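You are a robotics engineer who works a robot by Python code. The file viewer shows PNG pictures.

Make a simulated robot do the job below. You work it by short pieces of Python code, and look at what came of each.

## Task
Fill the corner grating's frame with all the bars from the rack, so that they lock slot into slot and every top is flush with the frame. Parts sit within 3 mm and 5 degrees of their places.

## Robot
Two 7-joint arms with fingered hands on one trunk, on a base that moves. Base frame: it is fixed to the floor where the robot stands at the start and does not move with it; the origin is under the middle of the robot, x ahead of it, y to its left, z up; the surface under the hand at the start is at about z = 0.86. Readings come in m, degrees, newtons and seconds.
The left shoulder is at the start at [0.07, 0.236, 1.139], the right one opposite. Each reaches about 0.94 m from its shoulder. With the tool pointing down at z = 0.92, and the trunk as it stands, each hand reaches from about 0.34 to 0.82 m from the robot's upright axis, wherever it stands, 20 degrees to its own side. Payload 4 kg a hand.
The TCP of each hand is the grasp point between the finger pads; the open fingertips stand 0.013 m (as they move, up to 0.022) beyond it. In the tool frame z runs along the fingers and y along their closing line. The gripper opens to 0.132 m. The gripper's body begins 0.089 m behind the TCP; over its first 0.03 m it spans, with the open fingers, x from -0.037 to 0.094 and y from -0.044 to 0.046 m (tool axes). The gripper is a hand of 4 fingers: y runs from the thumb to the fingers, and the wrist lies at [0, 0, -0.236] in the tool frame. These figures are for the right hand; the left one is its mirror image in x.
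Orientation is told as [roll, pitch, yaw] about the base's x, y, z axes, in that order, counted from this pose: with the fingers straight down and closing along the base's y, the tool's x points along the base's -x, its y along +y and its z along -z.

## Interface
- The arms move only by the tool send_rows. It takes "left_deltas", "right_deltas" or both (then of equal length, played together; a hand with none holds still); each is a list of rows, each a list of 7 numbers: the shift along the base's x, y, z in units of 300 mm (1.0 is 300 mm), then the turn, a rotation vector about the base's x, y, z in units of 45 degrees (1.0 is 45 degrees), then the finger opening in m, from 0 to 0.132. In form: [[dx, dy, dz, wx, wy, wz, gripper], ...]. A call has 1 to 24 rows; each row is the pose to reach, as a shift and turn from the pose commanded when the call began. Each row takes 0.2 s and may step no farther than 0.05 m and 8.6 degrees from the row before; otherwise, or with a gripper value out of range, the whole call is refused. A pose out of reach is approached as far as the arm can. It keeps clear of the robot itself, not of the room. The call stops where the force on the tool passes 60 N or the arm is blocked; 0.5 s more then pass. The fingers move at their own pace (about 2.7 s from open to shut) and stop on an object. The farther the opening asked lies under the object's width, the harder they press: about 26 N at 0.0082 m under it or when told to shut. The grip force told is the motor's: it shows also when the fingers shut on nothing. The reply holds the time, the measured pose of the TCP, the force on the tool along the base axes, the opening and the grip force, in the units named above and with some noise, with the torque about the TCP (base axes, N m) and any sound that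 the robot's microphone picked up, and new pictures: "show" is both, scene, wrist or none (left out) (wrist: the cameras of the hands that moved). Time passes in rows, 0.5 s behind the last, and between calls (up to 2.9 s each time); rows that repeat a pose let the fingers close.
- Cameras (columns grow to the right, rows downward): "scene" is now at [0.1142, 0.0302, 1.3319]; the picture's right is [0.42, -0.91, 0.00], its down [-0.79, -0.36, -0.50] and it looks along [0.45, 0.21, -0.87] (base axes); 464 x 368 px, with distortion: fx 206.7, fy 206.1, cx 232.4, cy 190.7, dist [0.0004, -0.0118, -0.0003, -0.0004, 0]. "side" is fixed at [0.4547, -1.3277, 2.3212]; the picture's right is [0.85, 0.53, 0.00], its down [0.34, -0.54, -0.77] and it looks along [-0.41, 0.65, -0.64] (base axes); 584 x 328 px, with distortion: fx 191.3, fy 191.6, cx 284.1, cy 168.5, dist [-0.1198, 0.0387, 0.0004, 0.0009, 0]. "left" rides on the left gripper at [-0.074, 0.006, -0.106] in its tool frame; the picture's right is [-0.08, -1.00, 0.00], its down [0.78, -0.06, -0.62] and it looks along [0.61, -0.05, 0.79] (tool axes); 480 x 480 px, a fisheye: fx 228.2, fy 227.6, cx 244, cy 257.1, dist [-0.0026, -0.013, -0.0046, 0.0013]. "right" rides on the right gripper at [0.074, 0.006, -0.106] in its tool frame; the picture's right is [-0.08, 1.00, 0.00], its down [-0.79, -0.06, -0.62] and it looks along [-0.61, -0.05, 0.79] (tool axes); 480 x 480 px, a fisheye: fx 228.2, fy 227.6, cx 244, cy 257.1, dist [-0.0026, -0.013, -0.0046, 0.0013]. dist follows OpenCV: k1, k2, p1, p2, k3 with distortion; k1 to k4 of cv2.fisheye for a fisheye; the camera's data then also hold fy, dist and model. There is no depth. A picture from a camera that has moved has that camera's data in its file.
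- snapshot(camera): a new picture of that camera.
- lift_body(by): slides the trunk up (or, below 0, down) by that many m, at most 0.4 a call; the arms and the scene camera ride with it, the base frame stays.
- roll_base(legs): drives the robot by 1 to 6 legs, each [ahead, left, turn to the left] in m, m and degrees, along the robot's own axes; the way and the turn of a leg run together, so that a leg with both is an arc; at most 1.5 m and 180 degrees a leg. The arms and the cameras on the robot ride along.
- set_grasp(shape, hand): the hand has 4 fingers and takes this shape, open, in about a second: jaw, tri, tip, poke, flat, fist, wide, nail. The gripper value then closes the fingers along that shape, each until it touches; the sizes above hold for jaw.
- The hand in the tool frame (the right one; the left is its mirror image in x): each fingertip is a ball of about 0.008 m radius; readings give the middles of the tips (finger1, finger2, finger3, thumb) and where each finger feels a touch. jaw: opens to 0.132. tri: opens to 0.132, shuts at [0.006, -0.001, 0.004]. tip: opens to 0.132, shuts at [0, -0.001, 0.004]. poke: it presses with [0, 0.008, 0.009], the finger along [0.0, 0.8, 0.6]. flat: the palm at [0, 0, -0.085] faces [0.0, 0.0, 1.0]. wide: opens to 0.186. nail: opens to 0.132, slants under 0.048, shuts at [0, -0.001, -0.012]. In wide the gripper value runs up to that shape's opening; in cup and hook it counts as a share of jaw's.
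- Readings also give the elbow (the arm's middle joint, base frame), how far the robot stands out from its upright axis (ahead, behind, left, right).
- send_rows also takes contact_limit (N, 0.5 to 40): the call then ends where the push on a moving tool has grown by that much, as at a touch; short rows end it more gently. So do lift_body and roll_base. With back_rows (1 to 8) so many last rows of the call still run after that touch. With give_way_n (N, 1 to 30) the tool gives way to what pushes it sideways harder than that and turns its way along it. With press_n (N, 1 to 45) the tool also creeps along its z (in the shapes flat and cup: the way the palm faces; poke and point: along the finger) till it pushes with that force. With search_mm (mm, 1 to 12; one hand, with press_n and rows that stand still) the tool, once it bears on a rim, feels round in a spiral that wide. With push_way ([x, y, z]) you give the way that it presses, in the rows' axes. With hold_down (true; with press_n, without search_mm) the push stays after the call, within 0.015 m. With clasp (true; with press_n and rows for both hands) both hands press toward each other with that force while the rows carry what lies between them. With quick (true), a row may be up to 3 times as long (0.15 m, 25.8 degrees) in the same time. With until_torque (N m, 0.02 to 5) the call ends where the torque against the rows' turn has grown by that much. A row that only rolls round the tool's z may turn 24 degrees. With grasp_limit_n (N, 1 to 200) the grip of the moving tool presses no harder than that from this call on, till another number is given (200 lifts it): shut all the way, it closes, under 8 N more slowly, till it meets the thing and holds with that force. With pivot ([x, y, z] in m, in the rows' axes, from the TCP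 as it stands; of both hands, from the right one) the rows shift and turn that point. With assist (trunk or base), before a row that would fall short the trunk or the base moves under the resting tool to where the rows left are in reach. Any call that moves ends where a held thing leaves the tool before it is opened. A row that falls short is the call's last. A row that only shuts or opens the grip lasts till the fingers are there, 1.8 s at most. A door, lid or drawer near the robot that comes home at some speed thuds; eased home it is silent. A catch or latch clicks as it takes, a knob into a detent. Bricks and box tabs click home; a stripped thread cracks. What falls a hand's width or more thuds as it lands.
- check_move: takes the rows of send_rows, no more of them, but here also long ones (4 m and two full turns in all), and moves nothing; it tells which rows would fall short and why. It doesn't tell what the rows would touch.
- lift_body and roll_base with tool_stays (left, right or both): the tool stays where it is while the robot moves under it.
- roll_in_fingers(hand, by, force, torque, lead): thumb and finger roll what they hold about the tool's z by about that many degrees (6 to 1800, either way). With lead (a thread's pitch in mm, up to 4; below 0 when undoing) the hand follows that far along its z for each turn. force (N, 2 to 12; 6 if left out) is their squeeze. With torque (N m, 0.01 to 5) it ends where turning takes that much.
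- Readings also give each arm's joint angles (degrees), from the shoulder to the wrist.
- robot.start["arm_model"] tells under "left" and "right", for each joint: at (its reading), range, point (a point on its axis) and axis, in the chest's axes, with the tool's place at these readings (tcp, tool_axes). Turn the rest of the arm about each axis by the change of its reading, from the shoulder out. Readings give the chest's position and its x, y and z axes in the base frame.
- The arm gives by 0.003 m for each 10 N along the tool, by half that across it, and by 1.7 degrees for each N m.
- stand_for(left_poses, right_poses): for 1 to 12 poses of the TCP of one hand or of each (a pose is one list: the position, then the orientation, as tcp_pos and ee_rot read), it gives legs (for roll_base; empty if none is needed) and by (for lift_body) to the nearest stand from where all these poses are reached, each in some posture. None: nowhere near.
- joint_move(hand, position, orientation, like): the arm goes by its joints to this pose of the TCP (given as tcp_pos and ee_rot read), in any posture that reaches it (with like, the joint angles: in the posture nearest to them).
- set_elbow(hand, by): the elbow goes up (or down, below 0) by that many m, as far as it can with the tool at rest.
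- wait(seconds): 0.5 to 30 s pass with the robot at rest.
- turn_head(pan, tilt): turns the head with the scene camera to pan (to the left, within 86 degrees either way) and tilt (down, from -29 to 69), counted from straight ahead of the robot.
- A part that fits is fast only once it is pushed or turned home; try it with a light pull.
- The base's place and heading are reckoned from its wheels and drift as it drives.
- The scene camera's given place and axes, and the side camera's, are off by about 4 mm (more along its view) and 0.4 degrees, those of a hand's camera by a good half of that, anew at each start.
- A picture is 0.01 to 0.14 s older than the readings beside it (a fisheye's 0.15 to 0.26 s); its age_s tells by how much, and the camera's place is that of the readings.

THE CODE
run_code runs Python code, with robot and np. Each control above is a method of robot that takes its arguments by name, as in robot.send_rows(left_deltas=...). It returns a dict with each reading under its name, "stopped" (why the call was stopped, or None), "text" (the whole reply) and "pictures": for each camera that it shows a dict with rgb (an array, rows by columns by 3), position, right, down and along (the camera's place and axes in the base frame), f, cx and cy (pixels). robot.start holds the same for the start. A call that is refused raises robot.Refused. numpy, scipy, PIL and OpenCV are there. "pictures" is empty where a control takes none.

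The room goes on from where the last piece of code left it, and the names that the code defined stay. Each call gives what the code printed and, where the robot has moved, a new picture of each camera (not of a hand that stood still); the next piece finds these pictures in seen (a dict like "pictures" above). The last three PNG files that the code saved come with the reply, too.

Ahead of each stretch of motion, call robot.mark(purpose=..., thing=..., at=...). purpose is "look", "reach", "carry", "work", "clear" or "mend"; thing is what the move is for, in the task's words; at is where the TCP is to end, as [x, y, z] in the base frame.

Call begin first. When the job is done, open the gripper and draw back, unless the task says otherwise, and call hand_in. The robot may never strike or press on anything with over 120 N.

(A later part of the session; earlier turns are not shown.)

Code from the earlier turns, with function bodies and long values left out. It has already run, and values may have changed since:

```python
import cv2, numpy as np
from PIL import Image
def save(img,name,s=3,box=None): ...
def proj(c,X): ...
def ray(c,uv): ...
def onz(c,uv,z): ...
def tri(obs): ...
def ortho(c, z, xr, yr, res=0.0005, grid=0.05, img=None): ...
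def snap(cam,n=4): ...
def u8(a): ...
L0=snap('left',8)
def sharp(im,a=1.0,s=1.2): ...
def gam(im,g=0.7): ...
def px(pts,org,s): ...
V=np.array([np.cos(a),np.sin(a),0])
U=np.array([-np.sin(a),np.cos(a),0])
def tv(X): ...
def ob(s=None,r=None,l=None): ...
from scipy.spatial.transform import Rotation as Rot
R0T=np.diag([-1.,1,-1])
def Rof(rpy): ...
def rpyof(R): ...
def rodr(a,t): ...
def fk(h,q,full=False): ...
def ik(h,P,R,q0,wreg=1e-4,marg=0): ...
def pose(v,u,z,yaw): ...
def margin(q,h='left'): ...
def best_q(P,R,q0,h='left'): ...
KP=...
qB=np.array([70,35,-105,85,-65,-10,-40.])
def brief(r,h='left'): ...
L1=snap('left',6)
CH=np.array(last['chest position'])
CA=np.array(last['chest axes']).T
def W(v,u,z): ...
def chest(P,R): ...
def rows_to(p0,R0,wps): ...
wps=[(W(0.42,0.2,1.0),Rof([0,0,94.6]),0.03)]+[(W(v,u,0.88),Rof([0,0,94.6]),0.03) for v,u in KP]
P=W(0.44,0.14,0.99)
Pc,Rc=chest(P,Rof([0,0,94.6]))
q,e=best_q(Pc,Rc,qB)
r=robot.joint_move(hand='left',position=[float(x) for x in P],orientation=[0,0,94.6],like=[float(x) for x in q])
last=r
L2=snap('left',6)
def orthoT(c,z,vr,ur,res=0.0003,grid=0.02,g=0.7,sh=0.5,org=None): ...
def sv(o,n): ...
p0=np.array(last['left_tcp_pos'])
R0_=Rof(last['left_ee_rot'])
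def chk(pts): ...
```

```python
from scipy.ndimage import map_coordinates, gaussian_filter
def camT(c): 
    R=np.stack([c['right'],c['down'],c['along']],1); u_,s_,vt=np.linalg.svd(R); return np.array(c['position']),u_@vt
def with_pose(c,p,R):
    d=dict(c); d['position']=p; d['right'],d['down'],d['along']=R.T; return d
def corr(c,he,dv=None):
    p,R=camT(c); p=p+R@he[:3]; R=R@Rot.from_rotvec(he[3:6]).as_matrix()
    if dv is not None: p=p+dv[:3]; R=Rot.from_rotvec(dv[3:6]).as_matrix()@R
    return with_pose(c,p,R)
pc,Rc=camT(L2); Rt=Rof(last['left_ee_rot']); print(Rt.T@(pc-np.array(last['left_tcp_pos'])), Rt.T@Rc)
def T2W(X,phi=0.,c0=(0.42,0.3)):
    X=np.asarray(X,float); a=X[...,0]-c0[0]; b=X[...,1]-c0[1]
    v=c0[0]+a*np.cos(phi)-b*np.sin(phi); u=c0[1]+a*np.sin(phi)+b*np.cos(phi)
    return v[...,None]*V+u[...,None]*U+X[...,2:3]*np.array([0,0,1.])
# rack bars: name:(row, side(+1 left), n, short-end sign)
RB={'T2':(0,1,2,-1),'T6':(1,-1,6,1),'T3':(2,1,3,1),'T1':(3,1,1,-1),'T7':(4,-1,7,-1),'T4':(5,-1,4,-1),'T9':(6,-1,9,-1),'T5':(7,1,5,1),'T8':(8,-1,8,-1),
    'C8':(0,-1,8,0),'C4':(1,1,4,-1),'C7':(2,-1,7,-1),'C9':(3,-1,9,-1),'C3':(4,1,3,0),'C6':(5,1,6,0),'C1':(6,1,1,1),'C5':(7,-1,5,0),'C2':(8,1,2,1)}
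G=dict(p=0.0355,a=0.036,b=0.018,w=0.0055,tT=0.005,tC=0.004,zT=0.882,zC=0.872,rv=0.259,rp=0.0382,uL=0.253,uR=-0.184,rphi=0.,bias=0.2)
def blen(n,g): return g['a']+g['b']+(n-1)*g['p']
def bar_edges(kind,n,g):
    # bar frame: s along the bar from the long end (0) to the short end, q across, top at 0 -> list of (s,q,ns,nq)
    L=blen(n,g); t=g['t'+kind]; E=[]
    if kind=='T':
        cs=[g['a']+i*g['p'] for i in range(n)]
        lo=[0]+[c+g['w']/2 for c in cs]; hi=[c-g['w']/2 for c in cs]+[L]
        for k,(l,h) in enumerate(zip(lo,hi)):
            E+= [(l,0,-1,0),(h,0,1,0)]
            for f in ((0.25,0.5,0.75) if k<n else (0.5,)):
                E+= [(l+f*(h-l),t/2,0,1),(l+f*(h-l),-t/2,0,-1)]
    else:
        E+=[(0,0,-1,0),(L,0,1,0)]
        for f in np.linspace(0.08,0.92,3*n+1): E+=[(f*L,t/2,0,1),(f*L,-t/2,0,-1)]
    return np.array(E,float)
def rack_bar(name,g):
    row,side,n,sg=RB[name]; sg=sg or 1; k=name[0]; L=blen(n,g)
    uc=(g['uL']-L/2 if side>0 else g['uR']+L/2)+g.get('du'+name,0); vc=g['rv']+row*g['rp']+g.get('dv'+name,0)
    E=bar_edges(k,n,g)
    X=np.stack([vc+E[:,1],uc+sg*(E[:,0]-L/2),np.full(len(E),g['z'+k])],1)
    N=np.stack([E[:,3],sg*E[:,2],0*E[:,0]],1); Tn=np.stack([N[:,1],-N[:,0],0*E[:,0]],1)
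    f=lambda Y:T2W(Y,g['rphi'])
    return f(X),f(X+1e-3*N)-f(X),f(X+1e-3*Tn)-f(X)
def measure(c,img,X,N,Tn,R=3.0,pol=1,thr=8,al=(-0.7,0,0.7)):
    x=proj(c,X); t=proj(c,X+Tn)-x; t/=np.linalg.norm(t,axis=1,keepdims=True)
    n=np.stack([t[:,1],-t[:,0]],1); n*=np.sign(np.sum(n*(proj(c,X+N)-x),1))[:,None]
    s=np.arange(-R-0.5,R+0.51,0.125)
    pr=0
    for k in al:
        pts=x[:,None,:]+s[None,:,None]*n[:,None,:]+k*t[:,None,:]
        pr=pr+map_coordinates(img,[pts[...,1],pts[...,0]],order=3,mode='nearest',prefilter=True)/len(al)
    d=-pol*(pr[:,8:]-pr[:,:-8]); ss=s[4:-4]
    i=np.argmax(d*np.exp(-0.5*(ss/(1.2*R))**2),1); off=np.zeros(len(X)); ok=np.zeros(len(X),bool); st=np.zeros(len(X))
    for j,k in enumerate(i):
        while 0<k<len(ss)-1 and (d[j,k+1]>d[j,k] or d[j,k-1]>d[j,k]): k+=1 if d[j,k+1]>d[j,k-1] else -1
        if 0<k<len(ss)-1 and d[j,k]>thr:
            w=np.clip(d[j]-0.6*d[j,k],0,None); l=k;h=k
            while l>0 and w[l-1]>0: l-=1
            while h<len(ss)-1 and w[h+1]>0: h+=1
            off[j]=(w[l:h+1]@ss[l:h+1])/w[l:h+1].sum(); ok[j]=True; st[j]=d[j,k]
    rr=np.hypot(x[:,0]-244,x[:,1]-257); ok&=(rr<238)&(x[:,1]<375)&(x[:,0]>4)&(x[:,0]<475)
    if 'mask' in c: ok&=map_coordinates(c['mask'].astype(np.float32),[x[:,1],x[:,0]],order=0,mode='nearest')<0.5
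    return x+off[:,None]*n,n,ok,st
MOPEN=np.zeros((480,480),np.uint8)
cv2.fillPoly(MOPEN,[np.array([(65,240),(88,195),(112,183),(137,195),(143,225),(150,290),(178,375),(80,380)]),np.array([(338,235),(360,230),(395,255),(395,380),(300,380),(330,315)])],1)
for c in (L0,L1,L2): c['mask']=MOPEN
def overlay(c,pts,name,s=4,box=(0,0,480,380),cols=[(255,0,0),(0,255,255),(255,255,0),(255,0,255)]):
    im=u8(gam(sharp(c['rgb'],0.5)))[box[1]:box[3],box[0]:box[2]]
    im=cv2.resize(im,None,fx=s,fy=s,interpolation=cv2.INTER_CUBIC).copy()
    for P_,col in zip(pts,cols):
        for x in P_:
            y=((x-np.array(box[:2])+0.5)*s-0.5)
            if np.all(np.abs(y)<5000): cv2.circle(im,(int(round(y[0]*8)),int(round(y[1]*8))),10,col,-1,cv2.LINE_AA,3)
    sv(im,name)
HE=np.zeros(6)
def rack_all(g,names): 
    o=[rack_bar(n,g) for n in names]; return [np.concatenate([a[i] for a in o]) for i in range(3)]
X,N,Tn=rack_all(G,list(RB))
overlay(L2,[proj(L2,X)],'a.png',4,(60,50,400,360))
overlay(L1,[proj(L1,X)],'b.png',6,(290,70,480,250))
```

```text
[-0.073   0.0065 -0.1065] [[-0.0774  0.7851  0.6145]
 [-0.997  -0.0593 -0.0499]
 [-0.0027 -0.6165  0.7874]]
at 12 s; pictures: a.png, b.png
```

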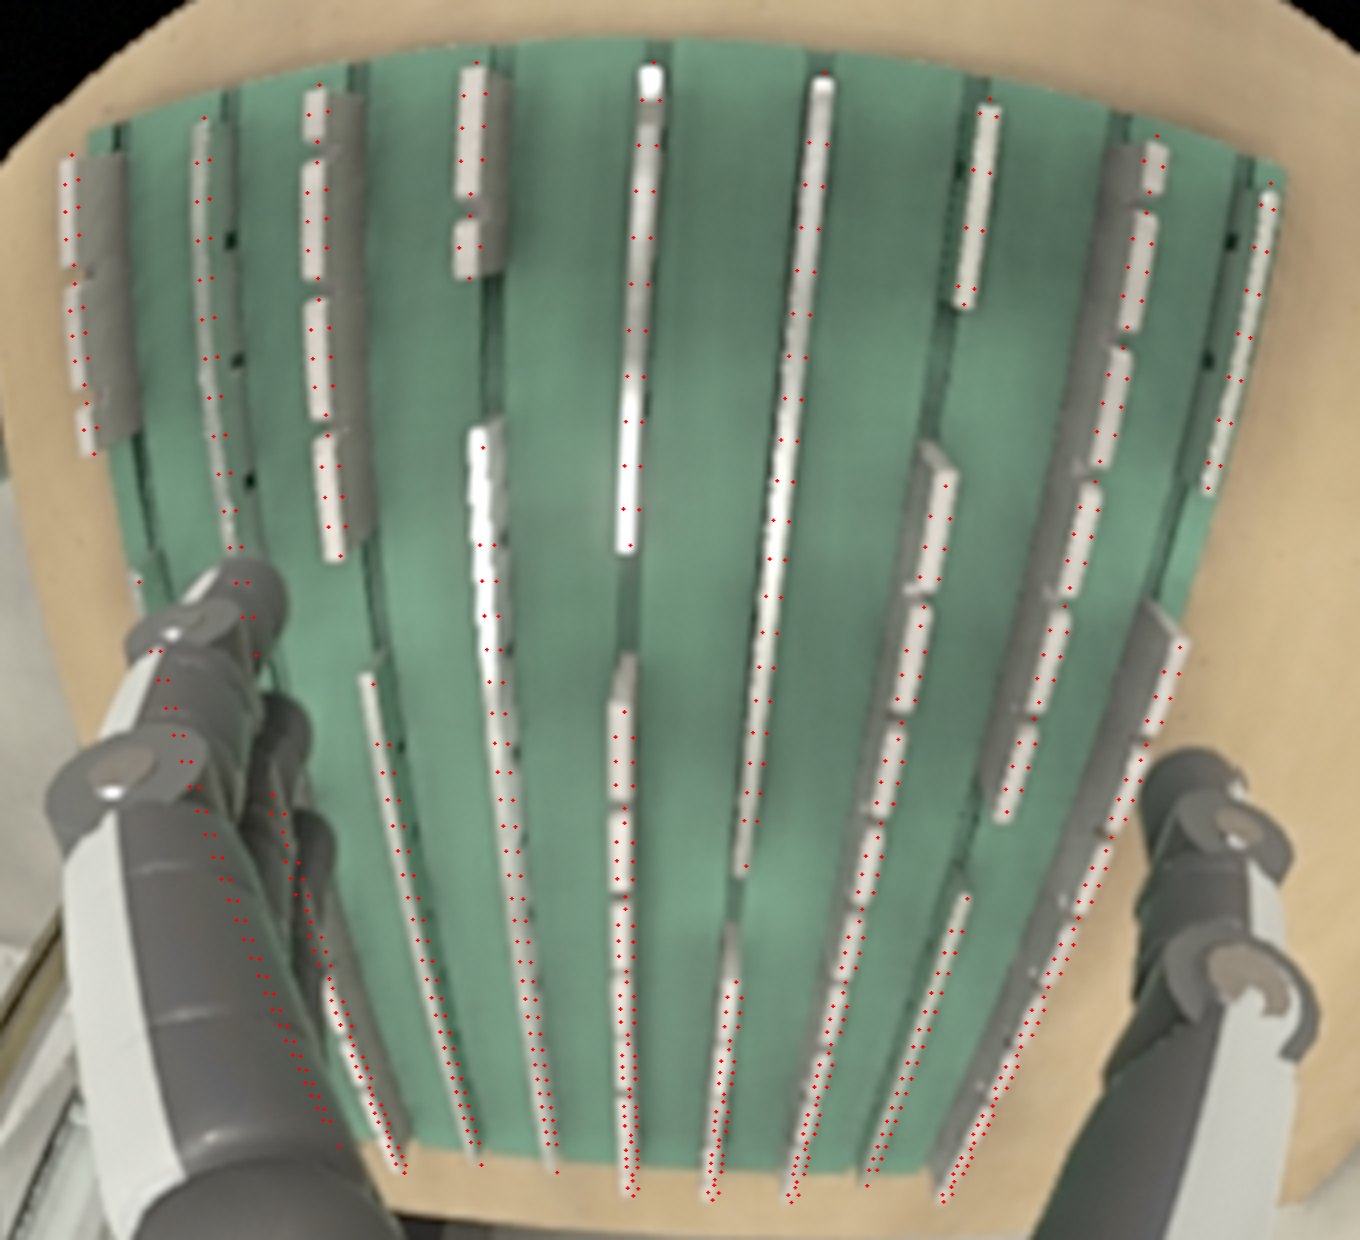

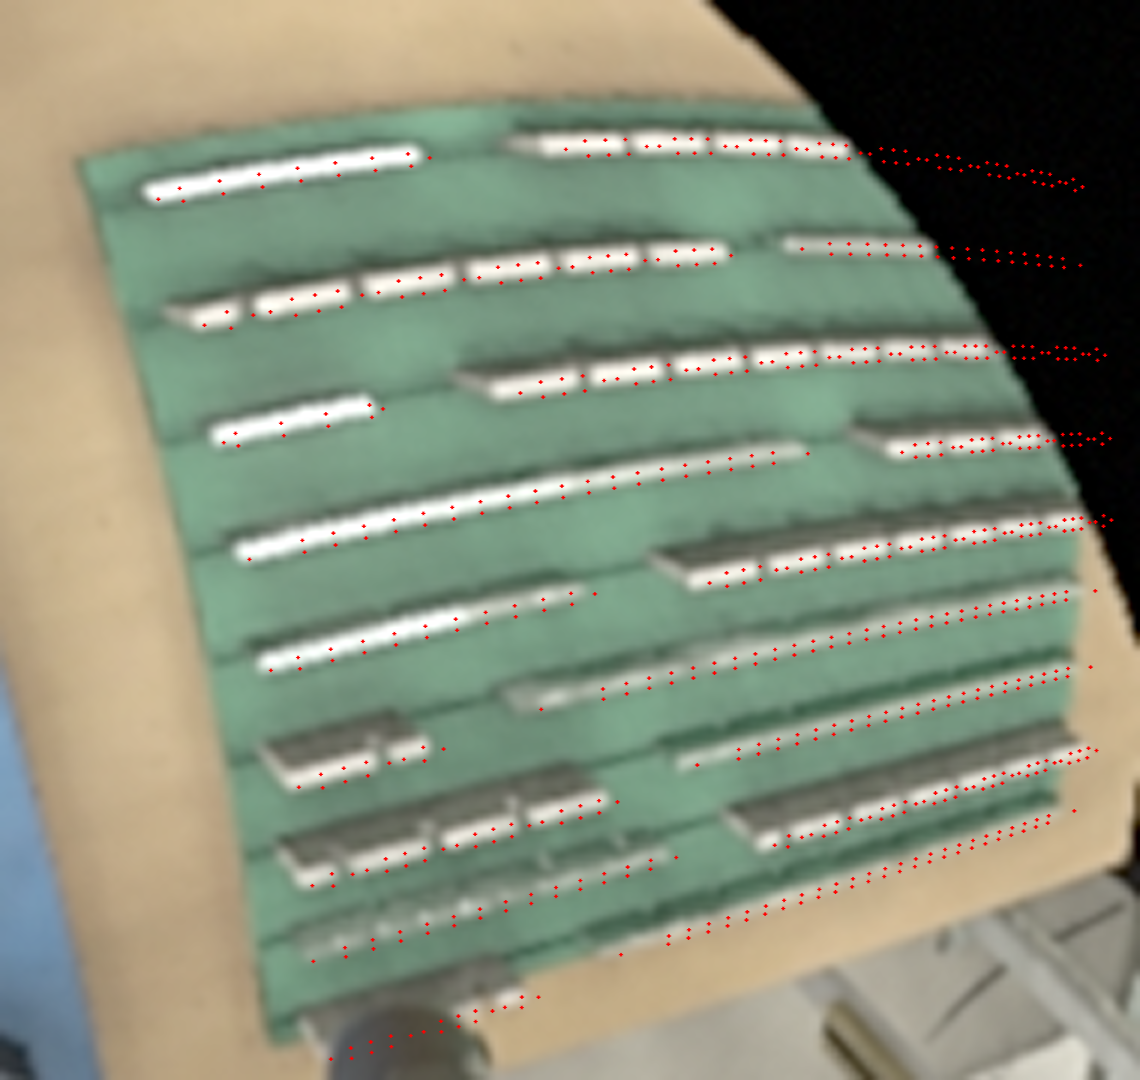

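```python
HEK=['hx','hy','hz','hrx','hry','hrz']
for k in HEK: G[k]=0.
def cam(c,g):
    he=np.array([g[k] for k in HEK]); i=c.get('id')
    dv=np.array([g.get('%s_%d'%(i,j),0.) for j in range(6)])
    return corr(c,he,dv)
def chan(c,ch):
    key='ch'+ch
    if key not in c:
        im=c['rgb'].astype(np.float64)
        c[key]={'R':im[...,0],'B':im[...,2],'G':im[...,1],'Y':im.mean(2),'BR':im[...,2]-im[...,0]}[ch]
    return c[key]
def fit(g,pri,items,Rs=(3,2,1.5),sig=0.3,verbose=True,mean=None,nit=4):
    # items: (view, fun(g)->X,N,T, channel, polarity, biaskey) ; pri: name->sigma
    g=dict(g); keys=list(pri); sg=np.array([pri[k] for k in keys]); m=np.array([(mean or {}).get(k,g.get(k,0.)) for k in keys])
    x=(np.array([g.get(k,0.) for k in keys])-m)/sg
    def setg(x): h=dict(g); h.update(zip(keys,m+sg*x)); return h
    for R in Rs:
        h=setg(x); M=[]
        for c,fun,ch,pol,bk in items:
            X,N,Tn=fun(h); M.append(measure(cam(c,h),chan(c,ch),X,N,Tn,R,pol))
        def res(x):
            h=setg(x); o=[]; cs={}; fs={}
            for (c,fun,ch,pol,bk),(y,n,ok,st) in zip(items,M):
                if id(c) not in cs: cs[id(c)]=cam(c,h)
                if id(fun) not in fs: fs[id(fun)]=fun(h)[0]
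                o.append((np.sum((proj(cs[id(c)],fs[id(fun)][ok])-y[ok])*n[ok],1)+h.get(bk,0.))/sig)
            return o
        for it in range(nit):
            r0=np.concatenate(res(x)); J=np.stack([(np.concatenate(res(x+1e-3*e))-r0)/1e-3 for e in np.eye(len(x))],1)
            w=1/(1+(r0/max(1.5,R/sig/3))**2)
            H=J.T@(J*w[:,None])+np.eye(len(x)); x=x-np.linalg.solve(H,J.T@(w*r0)+x)
    h=setg(x); sd=sg*np.sqrt(np.diag(np.linalg.inv(H))); rs=res(x)
    if verbose:
        print('med|r| px',[ (it[0].get('id'),len(r),round(float(np.median(np.abs(r))*sig),2)) if len(r) else None for it,r in zip(items,rs)])
        if verbose>1 or len(keys)<70: print(' '.join('%s=%.2f(%.2f)'%((k,)+((h[k],s) if 'bias' in k else (h[k]*1e3,s*1e3))) for k,s in zip(keys,sd)))
    h['_M']=M; h['_sd']=dict(zip(keys,sd)); h['_rs']=rs
    return h
def vpri(c,sp=0.0004,sr=0.001): return {'%s_%d'%(c['id'],j):(sp if j<3 else sr) for j in range(6)}
L0['id']='L0';L1['id']='L1';L2['id']='L2'
fT=lambda g:rack_all(g,[n for n in RB if n[0]=='T']); fC=lambda g:rack_all(g,[n for n in RB if n[0]=='C'])
HEP={k:(0.002 if i<3 else 0.004) for i,k in enumerate(HEK)}
pri=dict(p=.0005,a=.002,b=.002,w=.001,tT=.001,tC=.001,zT=.004,zC=.004,rv=.004,rp=.0005,uL=.004,uR=.004,rphi=.01,bias=.3,**HEP,**vpri(L1),**vpri(L2))
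G['uR']=-0.182; G['uL']=0.254
H0={k:0. for k in HEK}
g=fit(G,pri,[(c,f,'R',1,'bias') for c in (L1,L2) for f in (fT,fC)],Rs=(3,3,2,1.5))
X,N,Tn=rack_all(g,list(RB))
overlay(L2,[proj(cam(L2,g),X)],'a.png',4,(60,50,400,360))
```

```text
med|r| px [('L1', 267, 0.07), ('L1', 249, 0.1), ('L2', 313, 0.11), ('L2', 240, 0.12)]
p=35.73(0.12) a=34.73(0.15) b=15.87(0.14) w=7.84(0.16) tT=4.30(0.10) tC=3.56(0.09) zT=884.18(1.74) zC=874.09(1.75) rv=263.87(1.05) rp=37.83(0.12) uL=252.02(0.66) uR=-175.98(1.44) rphi=-3.14(3.62) bias=0.49(0.03) hx=2.84(0.58) hy=-1.97(1.14) hz=-0.19(1.36) hrx=-1.90(0.87) hry=3.29(2.30) hrz=-0.04(2.85) L1_0=-0.03(0.40) L1_1=-0.11(0.40) L1_2=0.40(0.38) L1_3=-0.17(0.83) L1_4=0.58(0.85) L1_5=-0.84(0.74) L2_0=-0.01(0.40) L2_1=0.07(0.40) L2_2=-0.44(0.37) L2_3=0.37(0.85) L2_4=0.22(0.81) L2_5=0.97(0.75)
at 12 s; pictures: a.png
```

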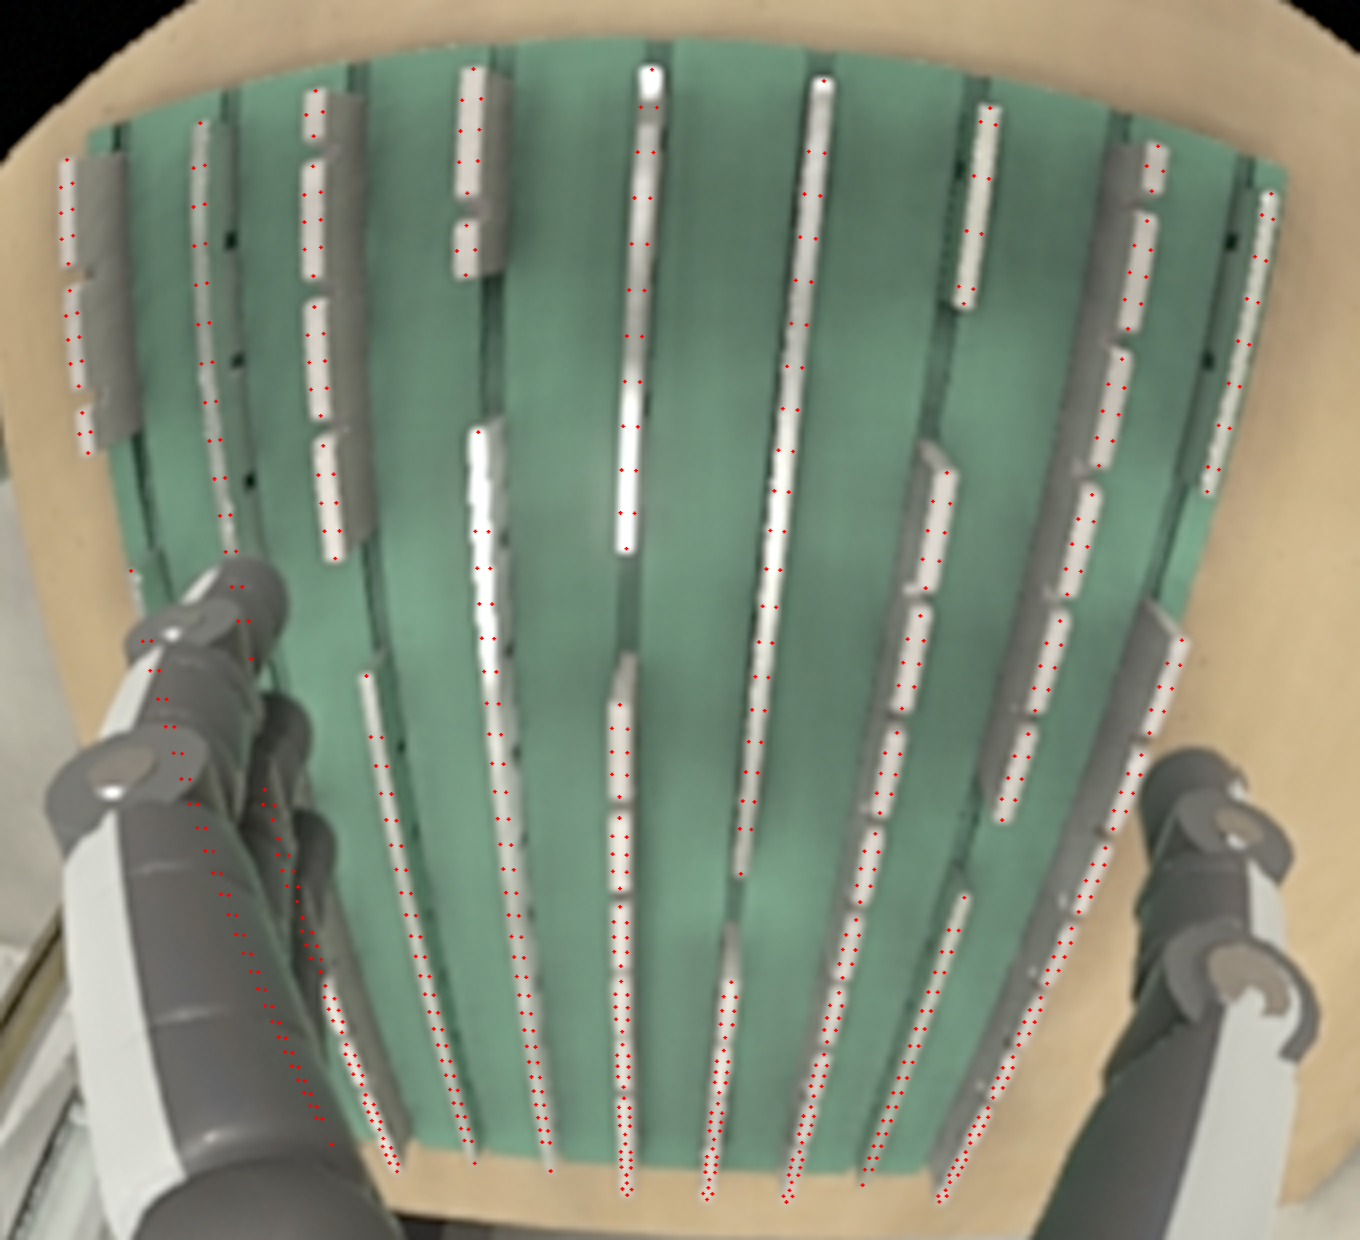

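```python
G.update({k:v for k,v in g.items() if not k.startswith('_')})
CMD={'p':W(0.44,0.14,0.99),'R':Rof([0,0,94.6]),'g':0.132}
LOG=[]
def send(wps,**kw):
    global last
    rows=rows_to(CMD['p'],CMD['R'],wps)
    r=robot.send_rows(left_deltas=rows,**kw); last=r; LOG.append(r['text'])
    if r['stopped'] is None:
        CMD['p'],CMD['R'],CMD['g']=np.array(wps[-1][0]),wps[-1][1],wps[-1][2]
    else:
        CMD['p'],CMD['R']=np.array(r['left_tcp_pos']),Rof(r['left_ee_rot']); CMD['g']=wps[-1][2]
    return r
def ease(n):
    # trapezoid speed profile, n rows
    k=min(2.0,n/3); t=np.arange(n)+0.5; s=np.minimum(1,np.minimum(t/k,(n-t)/k)); return np.cumsum(s)/s.sum()
def line(p,R,g,n=None,step=0.04,ang=8.0):
    p0,R0=CMD['p'],CMD['R']; rv=Rot.from_matrix(R@R0.T).as_rotvec(); d=np.linalg.norm(p-p0)
    if n is None:
        n=1
        while True:
            m=np.diff(np.r_[0,ease(n)]).max()
            if m*d<=step and m*np.degrees(np.linalg.norm(rv))<=ang: break
            n+=1
    return [(p0+s*(p-p0),Rot.from_rotvec(s*rv).as_matrix()@R0,g) for s in ease(n)]
def rack_center(name,g):
    row,side,n,sg=RB[name]; L=blen(n,g)
    uc=(g['uL']-L/2 if side>0 else g['uR']+L/2)+g.get('du'+name,0); vc=g['rv']+row*g['rp']+g.get('dv'+name,0)
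    return T2W(np.array([vc,uc,g['z'+name[0]]]),g['rphi'])
c4=rack_center('T4',G); print(c4,tv(c4))
robot.mark(purpose='reach',thing='slotted bar with 4 slots',at=[float(c4[0]),float(c4[1]),0.88])
r=send(line(np.array([c4[0],c4[1],0.918]),Rof([0,0,94.5]),0.02,n=11)); brief(r); print(CMD['p'],r['left_fingertips'])
L3=snap('left',4); L3['id']='L3'
```

```text
[ 0.4581 -0.0606  0.8842] [ 0.4518 -0.0972  0.8842]
t 15.4 stopped None pos [0.4585, -0.0616, 0.9179] rot [0.2, 0.3, 94.3] F [-0.5, 0.2, -0.5] T [-0.05, 0.03, -0.01] w 0.0215 gf 0.1 q [81.1, -1.8, -118.1, 69.8, -60.6, 0.6, 8.2] chest [-0.0116, 0.1404, 1.439]
[ 0.4581 -0.0606  0.918 ] [[-0.0232, 0.0175, 0.005], [0.0, 0.0177, 0.0057], [0.0233, 0.0185, 0.0052], [0.0007, -0.0193, 0.0026]]
at 15 s; pictures: scene, left, side
```

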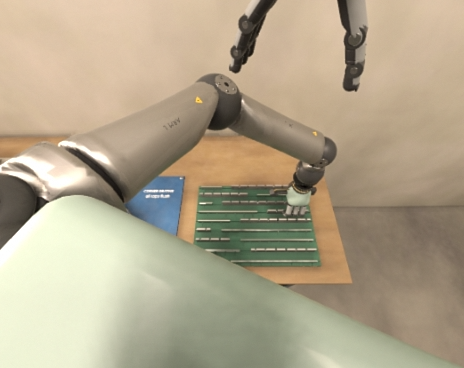

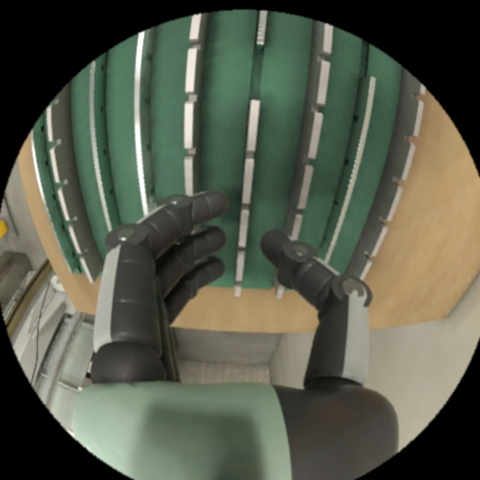

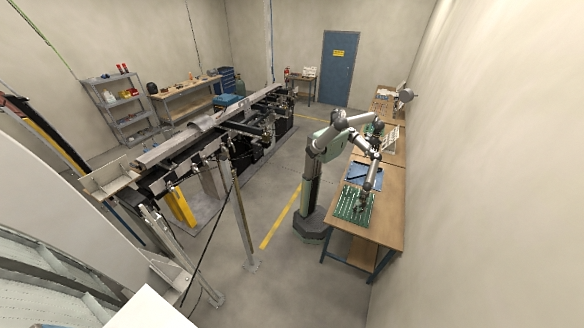

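```python
MN=np.zeros((480,480),np.uint8)
cv2.fillPoly(MN,[np.array([(85,380),(95,235),(160,190),(225,185),(232,215),(230,285),(180,325),(185,380)]),np.array([(255,240),(275,224),(320,245),(378,290),(372,380),(300,380),(305,315),(268,275)])],1)
L3['mask']=MN
pri.update(vpri(L3))
MEAN={**H0,**{k:0. for c in (L1,L2,L3) for k in vpri(c)}}
g=fit(G,pri,[(c,f,'R',1,'bias') for c in (L1,L2,L3) for f in (fT,fC)],Rs=(4,3,2,1.5),mean=MEAN)
G.update({k:v for k,v in g.items() if not k.startswith('_')})
X,N,Tn=rack_all(g,list(RB))
Rt=Rof(last['left_ee_rot']);pt=np.array(last['left_tcp_pos'])
def sphere_outline(c,P,r=0.008,n=24):
    d=P-c['position']; D=np.linalg.norm(d); d/=D; a=np.cross(d,[1,0,0]);a/=np.linalg.norm(a);b=np.cross(d,a)
    t=np.linspace(0,2*np.pi,n,endpoint=False); rr=D*np.tan(np.arcsin(r/D))
    return proj(c,P+rr*(np.cos(t)[:,None]*a+np.sin(t)[:,None]*b))
tips=[pt+Rt@np.array(t) for t in last['left_fingertips']]
c=corr(L3,np.array([g[k] for k in HEK]))
overlay(L3,[proj(cam(L3,g),X),np.concatenate([sphere_outline(c,t) for t in tips]),np.concatenate([sphere_outline(L3,t) for t in tips])],'a.png',4,(20,0,440,340))
print(tv(rack_center('T4',G)),tv(pt))
```

```text
med|r| px [('L1', 267, 0.07), ('L1', 249, 0.12), ('L2', 313, 0.11), ('L2', 240, 0.12), ('L3', 161, 0.1), ('L3', 92, 0.1)]
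p=35.77(0.07) a=34.75(0.10) b=15.87(0.11) w=7.51(0.10) tT=4.52(0.06) tC=3.64(0.06) zT=884.97(1.66) zC=874.91(1.66) rv=263.96(0.73) rp=37.80(0.07) uL=251.24(0.54) uR=-176.89(0.80) rphi=4.90(2.01) bias=0.45(0.02) hx=2.76(0.48) hy=-1.00(1.10) hz=-0.27(1.32) hrx=-2.34(0.71) hry=8.51(1.36) hrz=-6.08(1.67) L1_0=-0.04(0.40) L1_1=-0.05(0.40) L1_2=0.21(0.34) L1_3=0.14(0.76) L1_4=0.25(0.82) L1_5=-0.81(0.65) L2_0=0.51(0.36) L2_1=0.12(0.35) L2_2=-0.49(0.25) L2_3=0.65(0.72) L2_4=0.11(0.71) L2_5=1.02(0.61) L3_0=-0.47(0.37) L3_1=-0.05(0.35) L3_2=0.27(0.29) L3_3=-0.48(0.74) L3_4=-0.34(0.68) L3_5=0.41(0.63)
[ 0.4549 -0.0978  0.885 ] [ 0.4521 -0.0982  0.9179]
at 15 s; pictures: a.png
```

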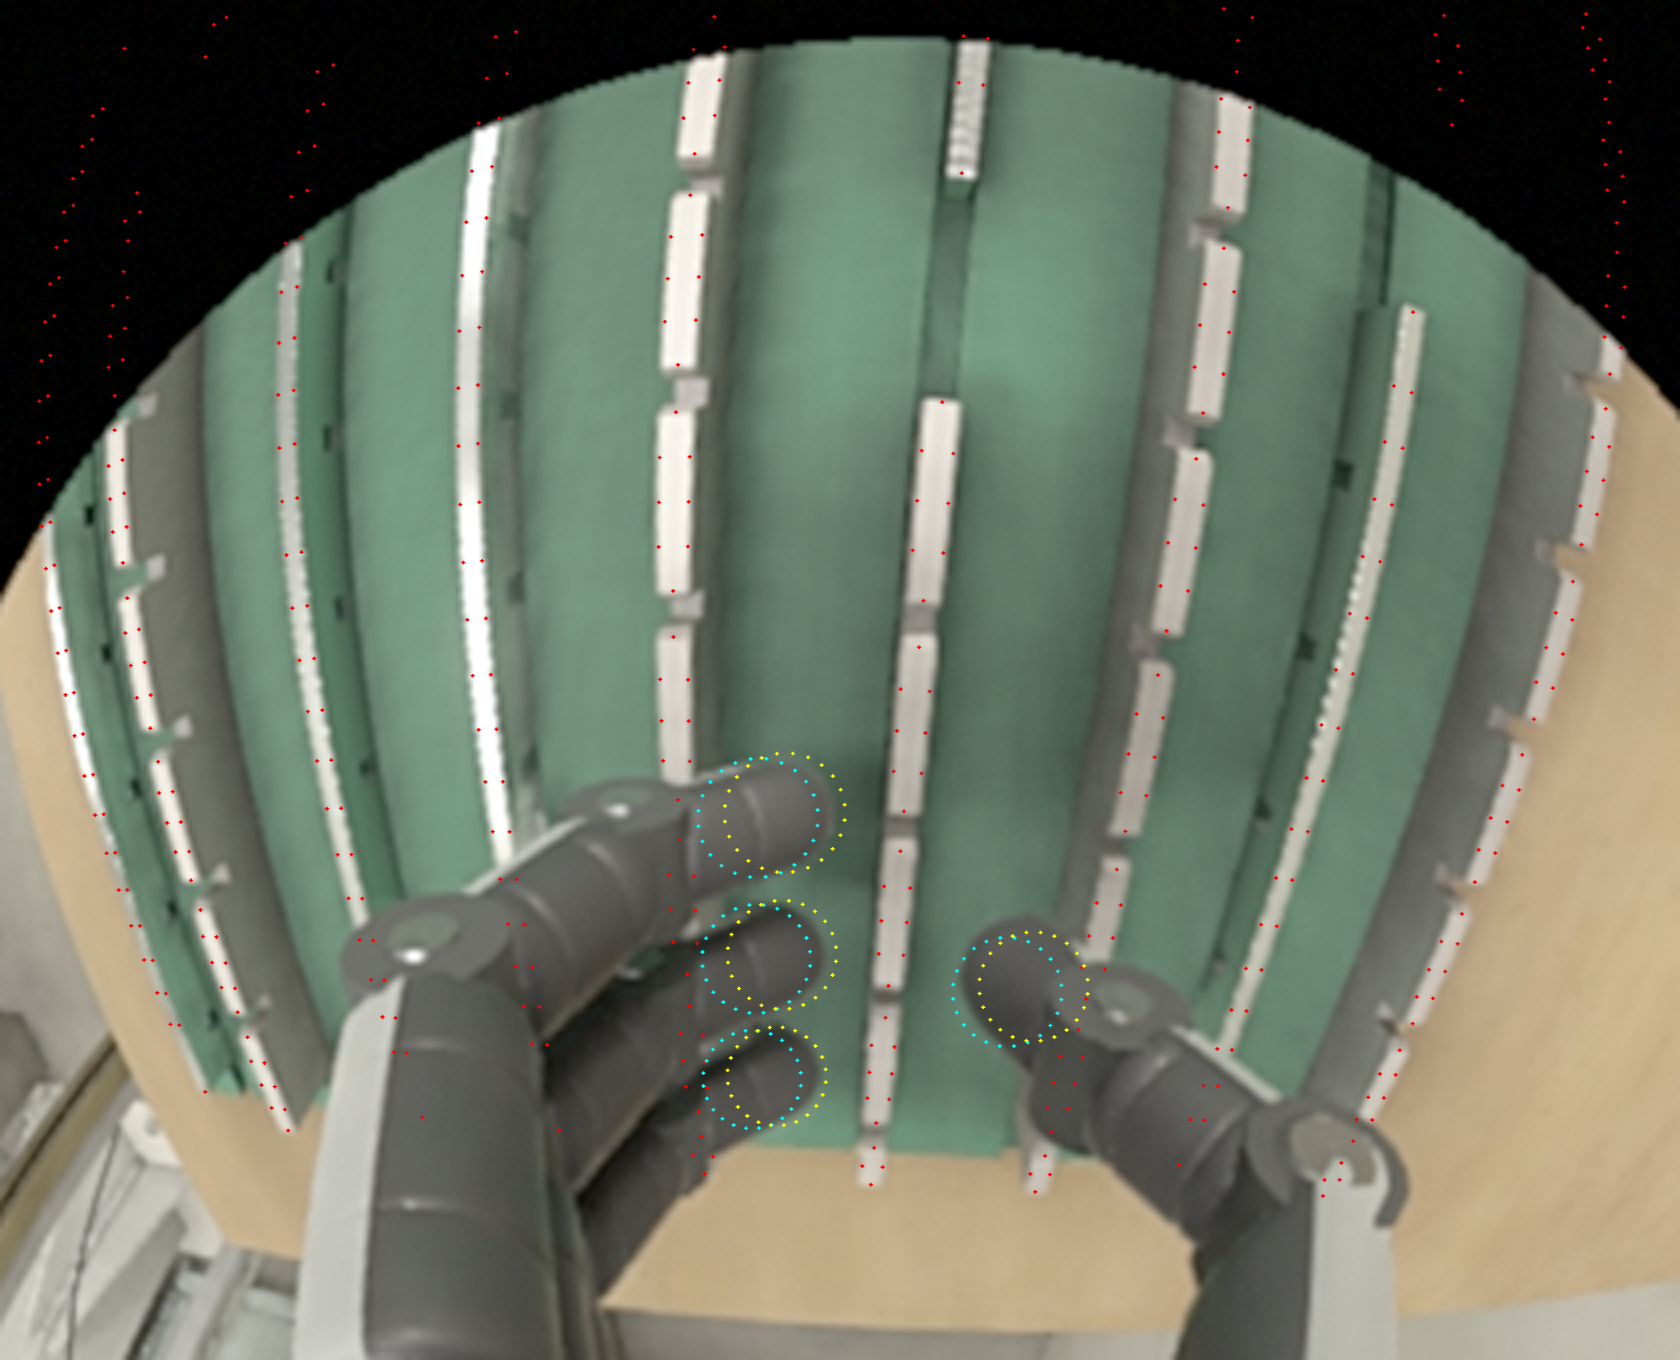

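```python
def in_tool(c,pt,Rt):
    p,R=camT(c); return with_pose(c,Rt.T@(p-pt),Rt.T@R)
he=0.6*np.array([g[k] for k in HEK])
ct=in_tool(corr(L3,he),pt,Rt)
def onx(c,uv,x):
    d=ray(c,uv); t=(x-c['position'][0])/d[:,0]; return c['position']+d*t[:,None]
for x in (-0.031,-0.033): print(onx(ct,px([(620,808),(565,818),(680,795),(416,950),(343,970),(505,930)],(20,0),4),x))
for x in (-0.009,-0.011): print(onx(ct,px([(1122,1003),(1190,1030),(1065,985),(1328,1155),(1405,1195),(1250,1135)],(20,0),4),x))
# rectify the picture onto the planes through the finger and thumb axes
def planeview(c,x,res=0.00012,yr=(-0.075,0.075),zr=(-0.06,0.03)):
    ys=np.arange(yr[1],yr[0],-res); zs=np.arange(zr[0],zr[1],res); Y,Z=np.meshgrid(ys,zs)
    uv=proj(c,np.stack([np.full_like(Y,x),Y,Z],-1)).astype(np.float32)
    o=u8(cv2.remap(gam(sharp(c['rgb'],0.5),0.55).astype(np.float32),uv[...,0],uv[...,1],cv2.INTER_CUBIC)).copy()[::1]
    for z in np.arange(zr[0],zr[1],0.01):
        r_=int((z-zr[0])/res); cv2.line(o,(0,r_),(o.shape[1],r_),(255,0,0),1); cv2.putText(o,'%d'%round(z*1000),(2,r_-2),0,0.5,(255,0,0),1)
    for y in np.arange(-0.07,yr[1],0.01):
        q=int((yr[1]-y)/res); cv2.line(o,(q,0),(q,o.shape[0]),(255,0,0),1); cv2.putText(o,'%d'%round(y*1000),(q+2,14),0,0.5,(255,0,0),1)
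    return o
a_=planeview(ct,-0.023);b_=planeview(ct,0.0); h=a_.shape[1]//2
sv(np.concatenate([a_[:,:h],b_[:,h:]],1),'a.png')
```

```text
[[-0.031   0.033  -0.0113]
 [-0.031   0.0388 -0.0143]
 [-0.031   0.0267 -0.0071]
 [-0.031   0.0449 -0.0422]
 [-0.031   0.0511 -0.0458]
 [-0.031   0.0372 -0.0383]]
[[-0.033   0.0317 -0.0156]
 [-0.033   0.0373 -0.0185]
 [-0.033   0.0257 -0.0116]
 [-0.033   0.0431 -0.0451]
 [-0.033   0.049  -0.0486]
 [-0.033   0.0357 -0.0414]]
[[-0.009  -0.0299 -0.0126]
 [-0.009  -0.0381 -0.0175]
 [-0.009  -0.0227 -0.0095]
 [-0.009  -0.05   -0.0394]
 [-0.009  -0.0583 -0.0457]
 [-0.009  -0.0406 -0.0364]]
[[-0.011  -0.0288 -0.0155]
 [-0.011  -0.0368 -0.0201]
 [-0.011  -0.0219 -0.0124]
 [-0.011  -0.0483 -0.0414]
 [-0.011  -0.0564 -0.0475]
 [-0.011  -0.0392 -0.0385]]
at 15 s; pictures: a.png
```

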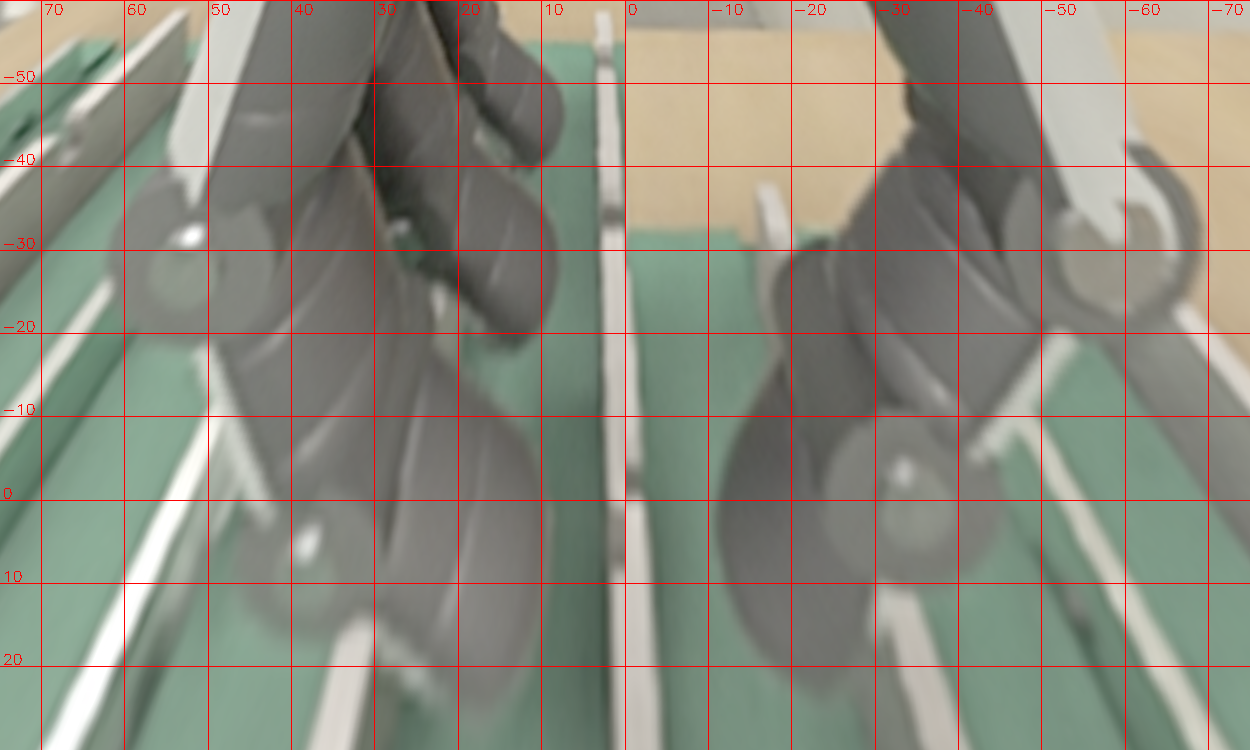

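```python
def tips(r): return np.array(r['left_fingertips'])
tgt=CMD['p']+0.0005*V+0.0005*U; tgt[2]=0.8845
r=send(line(tgt,Rof([-0.1,-0.2,94.9]),0.016,n=5),contact_limit=8); brief(r)
L4=snap('left',3); L4['id']='L4'; L4['mask']=MN
if r['stopped'] is None:
    r=send([(CMD['p'],CMD['R'],0.0)]*2); print(r['text'])
    L5=snap('left',3); L5['id']='L5'; L5['mask']=MN
    save(u8(gam(sharp(np.concatenate([L4['rgb'][:380,120:360],L5['rgb'][:380,120:360]],1),0.5))),'a.png',3)
```

```text
t 17.4 stopped None pos [0.4581, -0.061, 0.8836] rot [0.1, -0.3, 94.8] F [0.2, -0.1, -0.5] T [-0.04, 0.0, -0.05] w 0.0153 gf 0.1 q [77.2, -4.0, -120.1, 63.5, -58.6, 1.0, 5.7] chest [-0.0116, 0.1403, 1.439]
t: 18.7
left_tcp_pos: [0.4569, -0.06, 0.8834]
left_ee_rot: [0.2, -0.3, 94.8]
left_wrist_force: [-2.5, 0.1, 0.0]
left_mean force: [-0.41, -0.14, 0.12]
left_ft_torque: [-0.01, 0.05, -0.01]
left_grip_width: 0.0013
left_gripper_force: 25.8
left_shape: jaw
left_fingertips: [[-0.023, 0.007, 0.0048], [0.0001, 0.0076, 0.0048], [0.023, 0.0083, 0.0056], [0.0004, -0.0085, 0.0035]]
left_touch: [[-0.0231, 0.0032, 0.0044], [0.0001, 0.0023, 0.0046], [0.0238, 0.0028, 0.0049], [0.0004, -0.0027, 0.0032]]
left_joint angles: [77.2, -4.0, -120.1, 63.5, -58.5, 0.9, 5.7]
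left_elbow: [0.4254, 0.1786, 1.3467]
right_tcp_pos: [0.3885, 0.0676, 1.4705]
right_ee_rot: [0.0, 0.1, -19.9]
right_wrist_force: [-0.3, -0.2, 0.9]
right_mean force: [0.19, 0.16, 0.0]
right_ft_torque: [0.02, 0.01, 0.01]
right_grip_width: 0.132
right_gripper_force: 0.0
right_shape: jaw
right_fingertips: [[0.0231, 0.0734, 0.0049], [0.0, 0.0742, 0.0045], [-0.0229, 0.0744, 0.0053], [-0.0001, -0.0748, 0.0035]]
right_joint angles: [150.0, -2.3, -103.9, 83.6, -83.5, 61.2, 81.7]
right_elbow: [0.1537, -0.126, 1.7353]
left joints allow a turn about the tool's z of: [70.0, -230.0]
trunk travel left (down, up): [-0.917, 0.023]
robot x, y, heading: [-0.016, 0.1396, -19.9]
stands out: [0.571, 0.288, 0.3, 0.295]
chest position: [-0.0115, 0.1402, 1.439]
chest axes: [[0.9409, -0.3386, -0.0036], [0.3386, 0.9409, 0.0], [0.0034, -0.0012, 1.0]]
head pan, tilt: [24.5, 60.0]
at 19 s; pictures: scene, left, side, a.png
```

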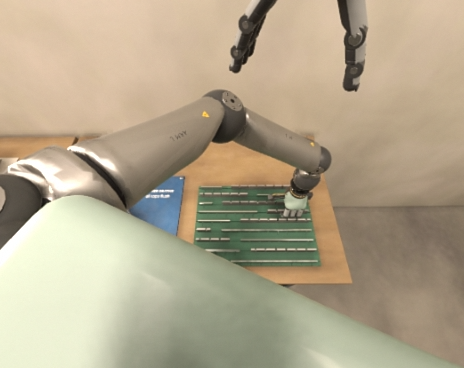

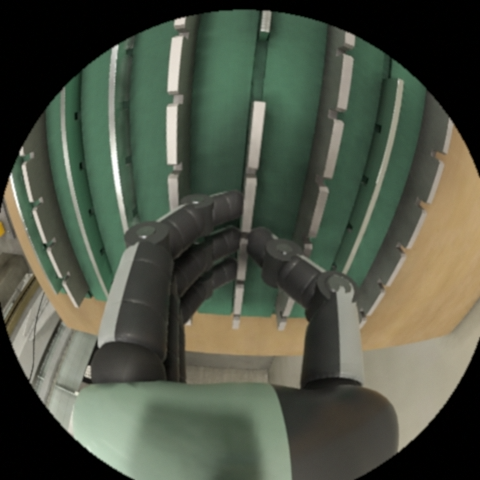

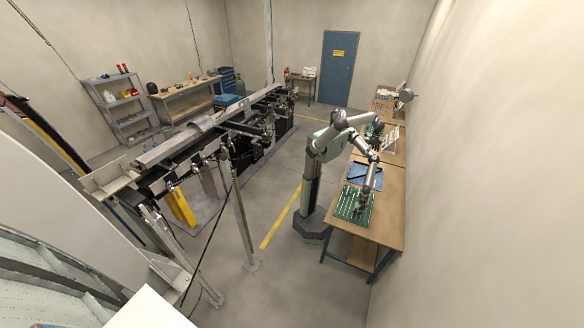

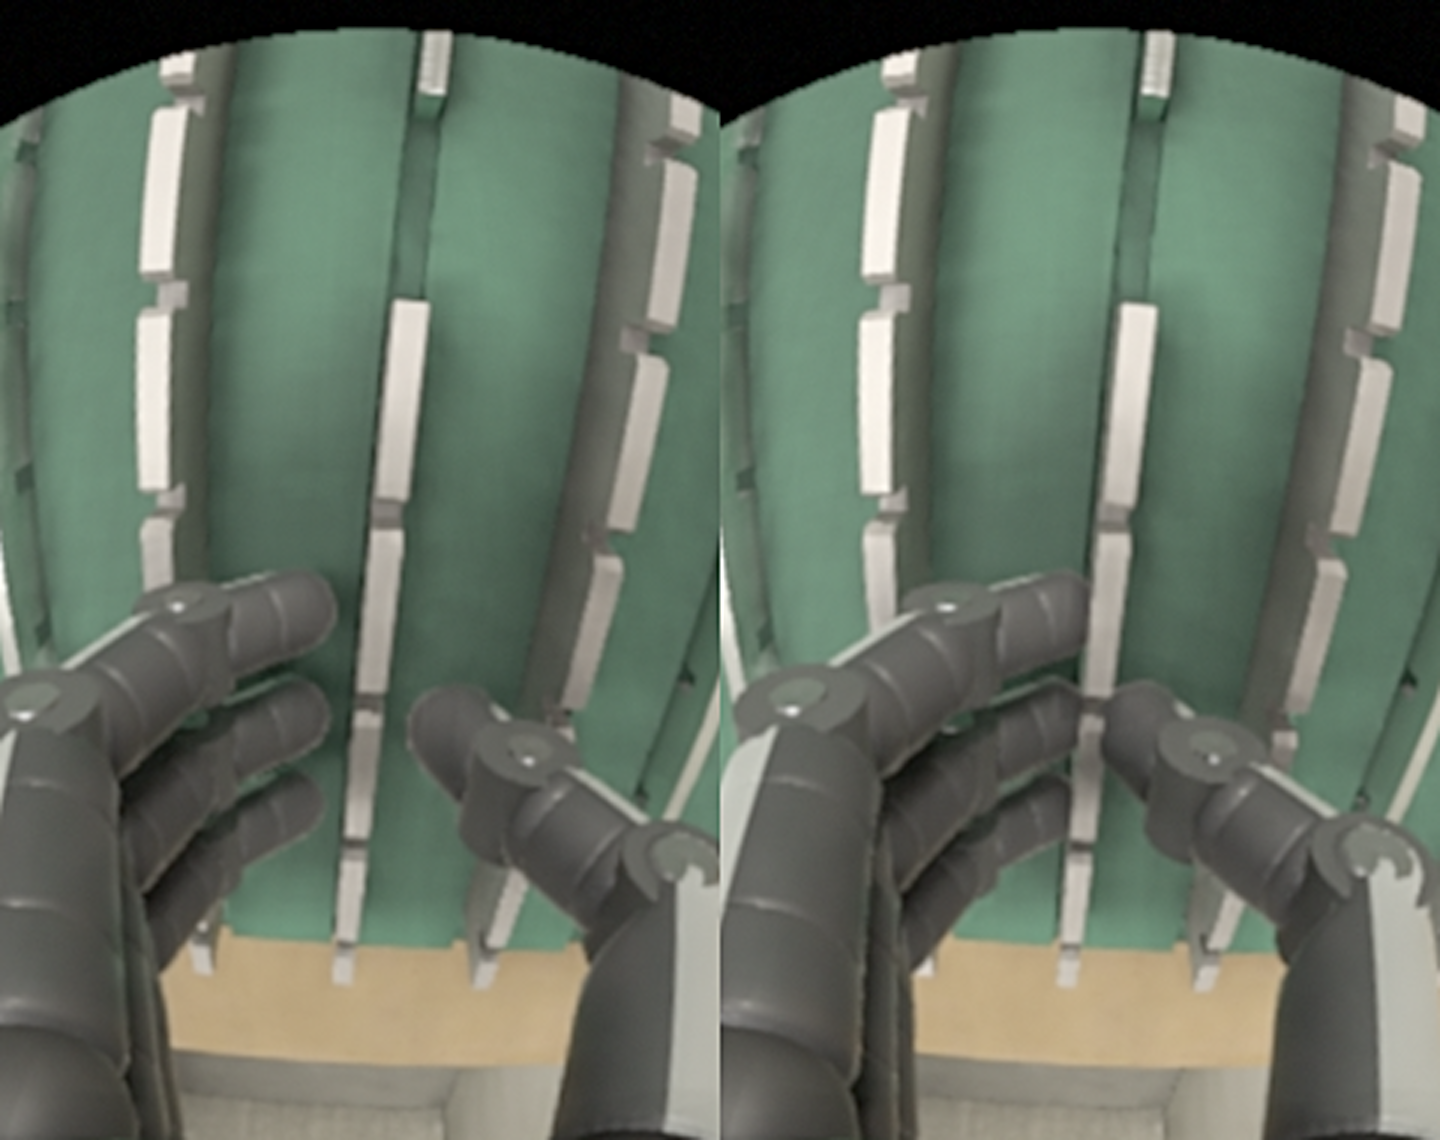

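```python
def path(wps,g,step=0.042,ang=8.0,acc=0.012,blend=0.03,v_end=None):
    # wps: list of (pos, yaw-or-R). smooth path from CMD through them, corners rounded; returns rows
    P=[CMD['p']]+[np.array(w[0],float) for w in wps]
    y0=CMD.get('yaw',rpyof(CMD['R'])[2]); Y=[y0]+[w[1] for w in wps]
    Q=np.array([np.r_[p,y*step/ang] for p,y in zip(P,Y)])   # yaw scaled to a length
    pts=[Q[0]]
    for i in range(1,len(Q)-1):
        a=Q[i-1]-Q[i]; b=Q[i+1]-Q[i]; la,lb=np.linalg.norm(a),np.linalg.norm(b)
        bl=wps[i-1][2] if len(wps[i-1])>2 else blend
        A=Q[i]+a/la*min(bl,0.5*la); B=Q[i]+b/lb*min(2*bl,0.5*lb)
        for t in np.linspace(0,1,12): pts.append((1-t)**2*A+2*t*(1-t)*Q[i]+t*t*B)
    pts.append(Q[-1]); pts=np.array(pts); d=np.diff(pts,axis=0)
    ds=np.maximum(np.linalg.norm(d[:,:3],axis=1),np.abs(d[:,3])); s=np.r_[0,np.cumsum(ds)]; S=s[-1]
    n=1
    while True:
        t=np.arange(n)+0.5; v=np.minimum(step,np.minimum(acc*(t+0.2),acc*(n-t+0.2)))
        if v.sum()>=S: break
        n+=1
    sk=np.cumsum(v)/v.sum()*S
    Z=np.stack([np.interp(sk,s,pts[:,j]) for j in range(4)],1)
    # tilt part goes evenly from the present to the wanted one
    return Z[:,:3],Z[:,3]*ang/step,sk/S
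def Rz(y): return Rot.from_euler('z',y,degrees=True).as_matrix()
def go(wps,g,tilt=(0,0),**kw):
    sk={k:kw.pop(k) for k in list(kw) if k in('step','ang','acc','blend')}
    y0=rpyof(CMD['R'])[2]
    if 'yaw' in CMD: y0+=360*np.round((CMD['yaw']-y0)/360)
    CMD['yaw']=y0
    t0=Rot.from_matrix(CMD['R']@(Rz(y0)@R0T).T).as_rotvec(); t1=np.radians([tilt[0],tilt[1],0])
    Pp,Yy,f=path(wps,g,**sk)
    gs=g(f) if callable(g) else [g]*len(f)
    rows=[(p,Rot.from_rotvec(t0+(t1-t0)*k).as_matrix()@Rz(y)@R0T,float(gg)) for p,y,k,gg in zip(Pp,Yy,f,gs)]
    i=0
    while i<len(rows):
        # a call: at most 24 rows and under 175 degrees
        j=min(i+24,len(rows))
        while abs(Yy[j-1]-CMD['yaw'])>179: j-=1
        r=send(rows[i:j],**kw); CMD['yaw']=Yy[j-1]; i=j
        if r['stopped']: print('STOP',r['stopped']); break
    return r
print(L4['position'],L5['position'],L4['all'])
p=CMD['p'].copy(); up=p.copy(); up[2]=0.94
Pp,Yy,f=path([(up,94.8,0.02),(W(0.469,0.62,0.96),94.8)],0); print(len(Pp))
robot.mark(purpose='carry',thing='slotted bar with 4 slots',at=[float(x) for x in W(0.469,0.635,0.889)])
r=go([(up,94.8,0.02),(W(0.469,0.62,0.96),94.8)],0.0); brief(r); print(r.get('left_touch'))
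L6=snap('left',4); L6['id']='L6'; L6['mask']=MN
save(u8(gam(sharp(L6['rgb'][:380],0.5),0.6)),'a.png',3.5)
```

```text
[0.4465 0.0127 0.9905] [0.4466 0.012  0.9894] [array([0.4465, 0.0127, 0.9905]), array([0.4465, 0.0127, 0.9905]), array([0.4465, 0.0127, 0.9905])]
22
t 23.6 stopped None pos [0.4176, 0.6549, 0.9612] rot [0.0, -0.2, 94.8] F [0.0, 0.8, -1.9] T [0.02, -0.02, 0.02] w 0.0013 gf 26.3 q [84.8, 106.1, -117.2, 99.4, -57.9, -3.8, -73.5] chest [-0.0132, 0.1444, 1.4365]
[[-0.0227, 0.0017, 0.0031], [-0.0001, 0.0021, 0.0053], [0.0238, 0.0029, 0.0042], [0.0001, -0.0026, 0.0028]]
at 24 s; pictures: scene, left, side, a.png
```

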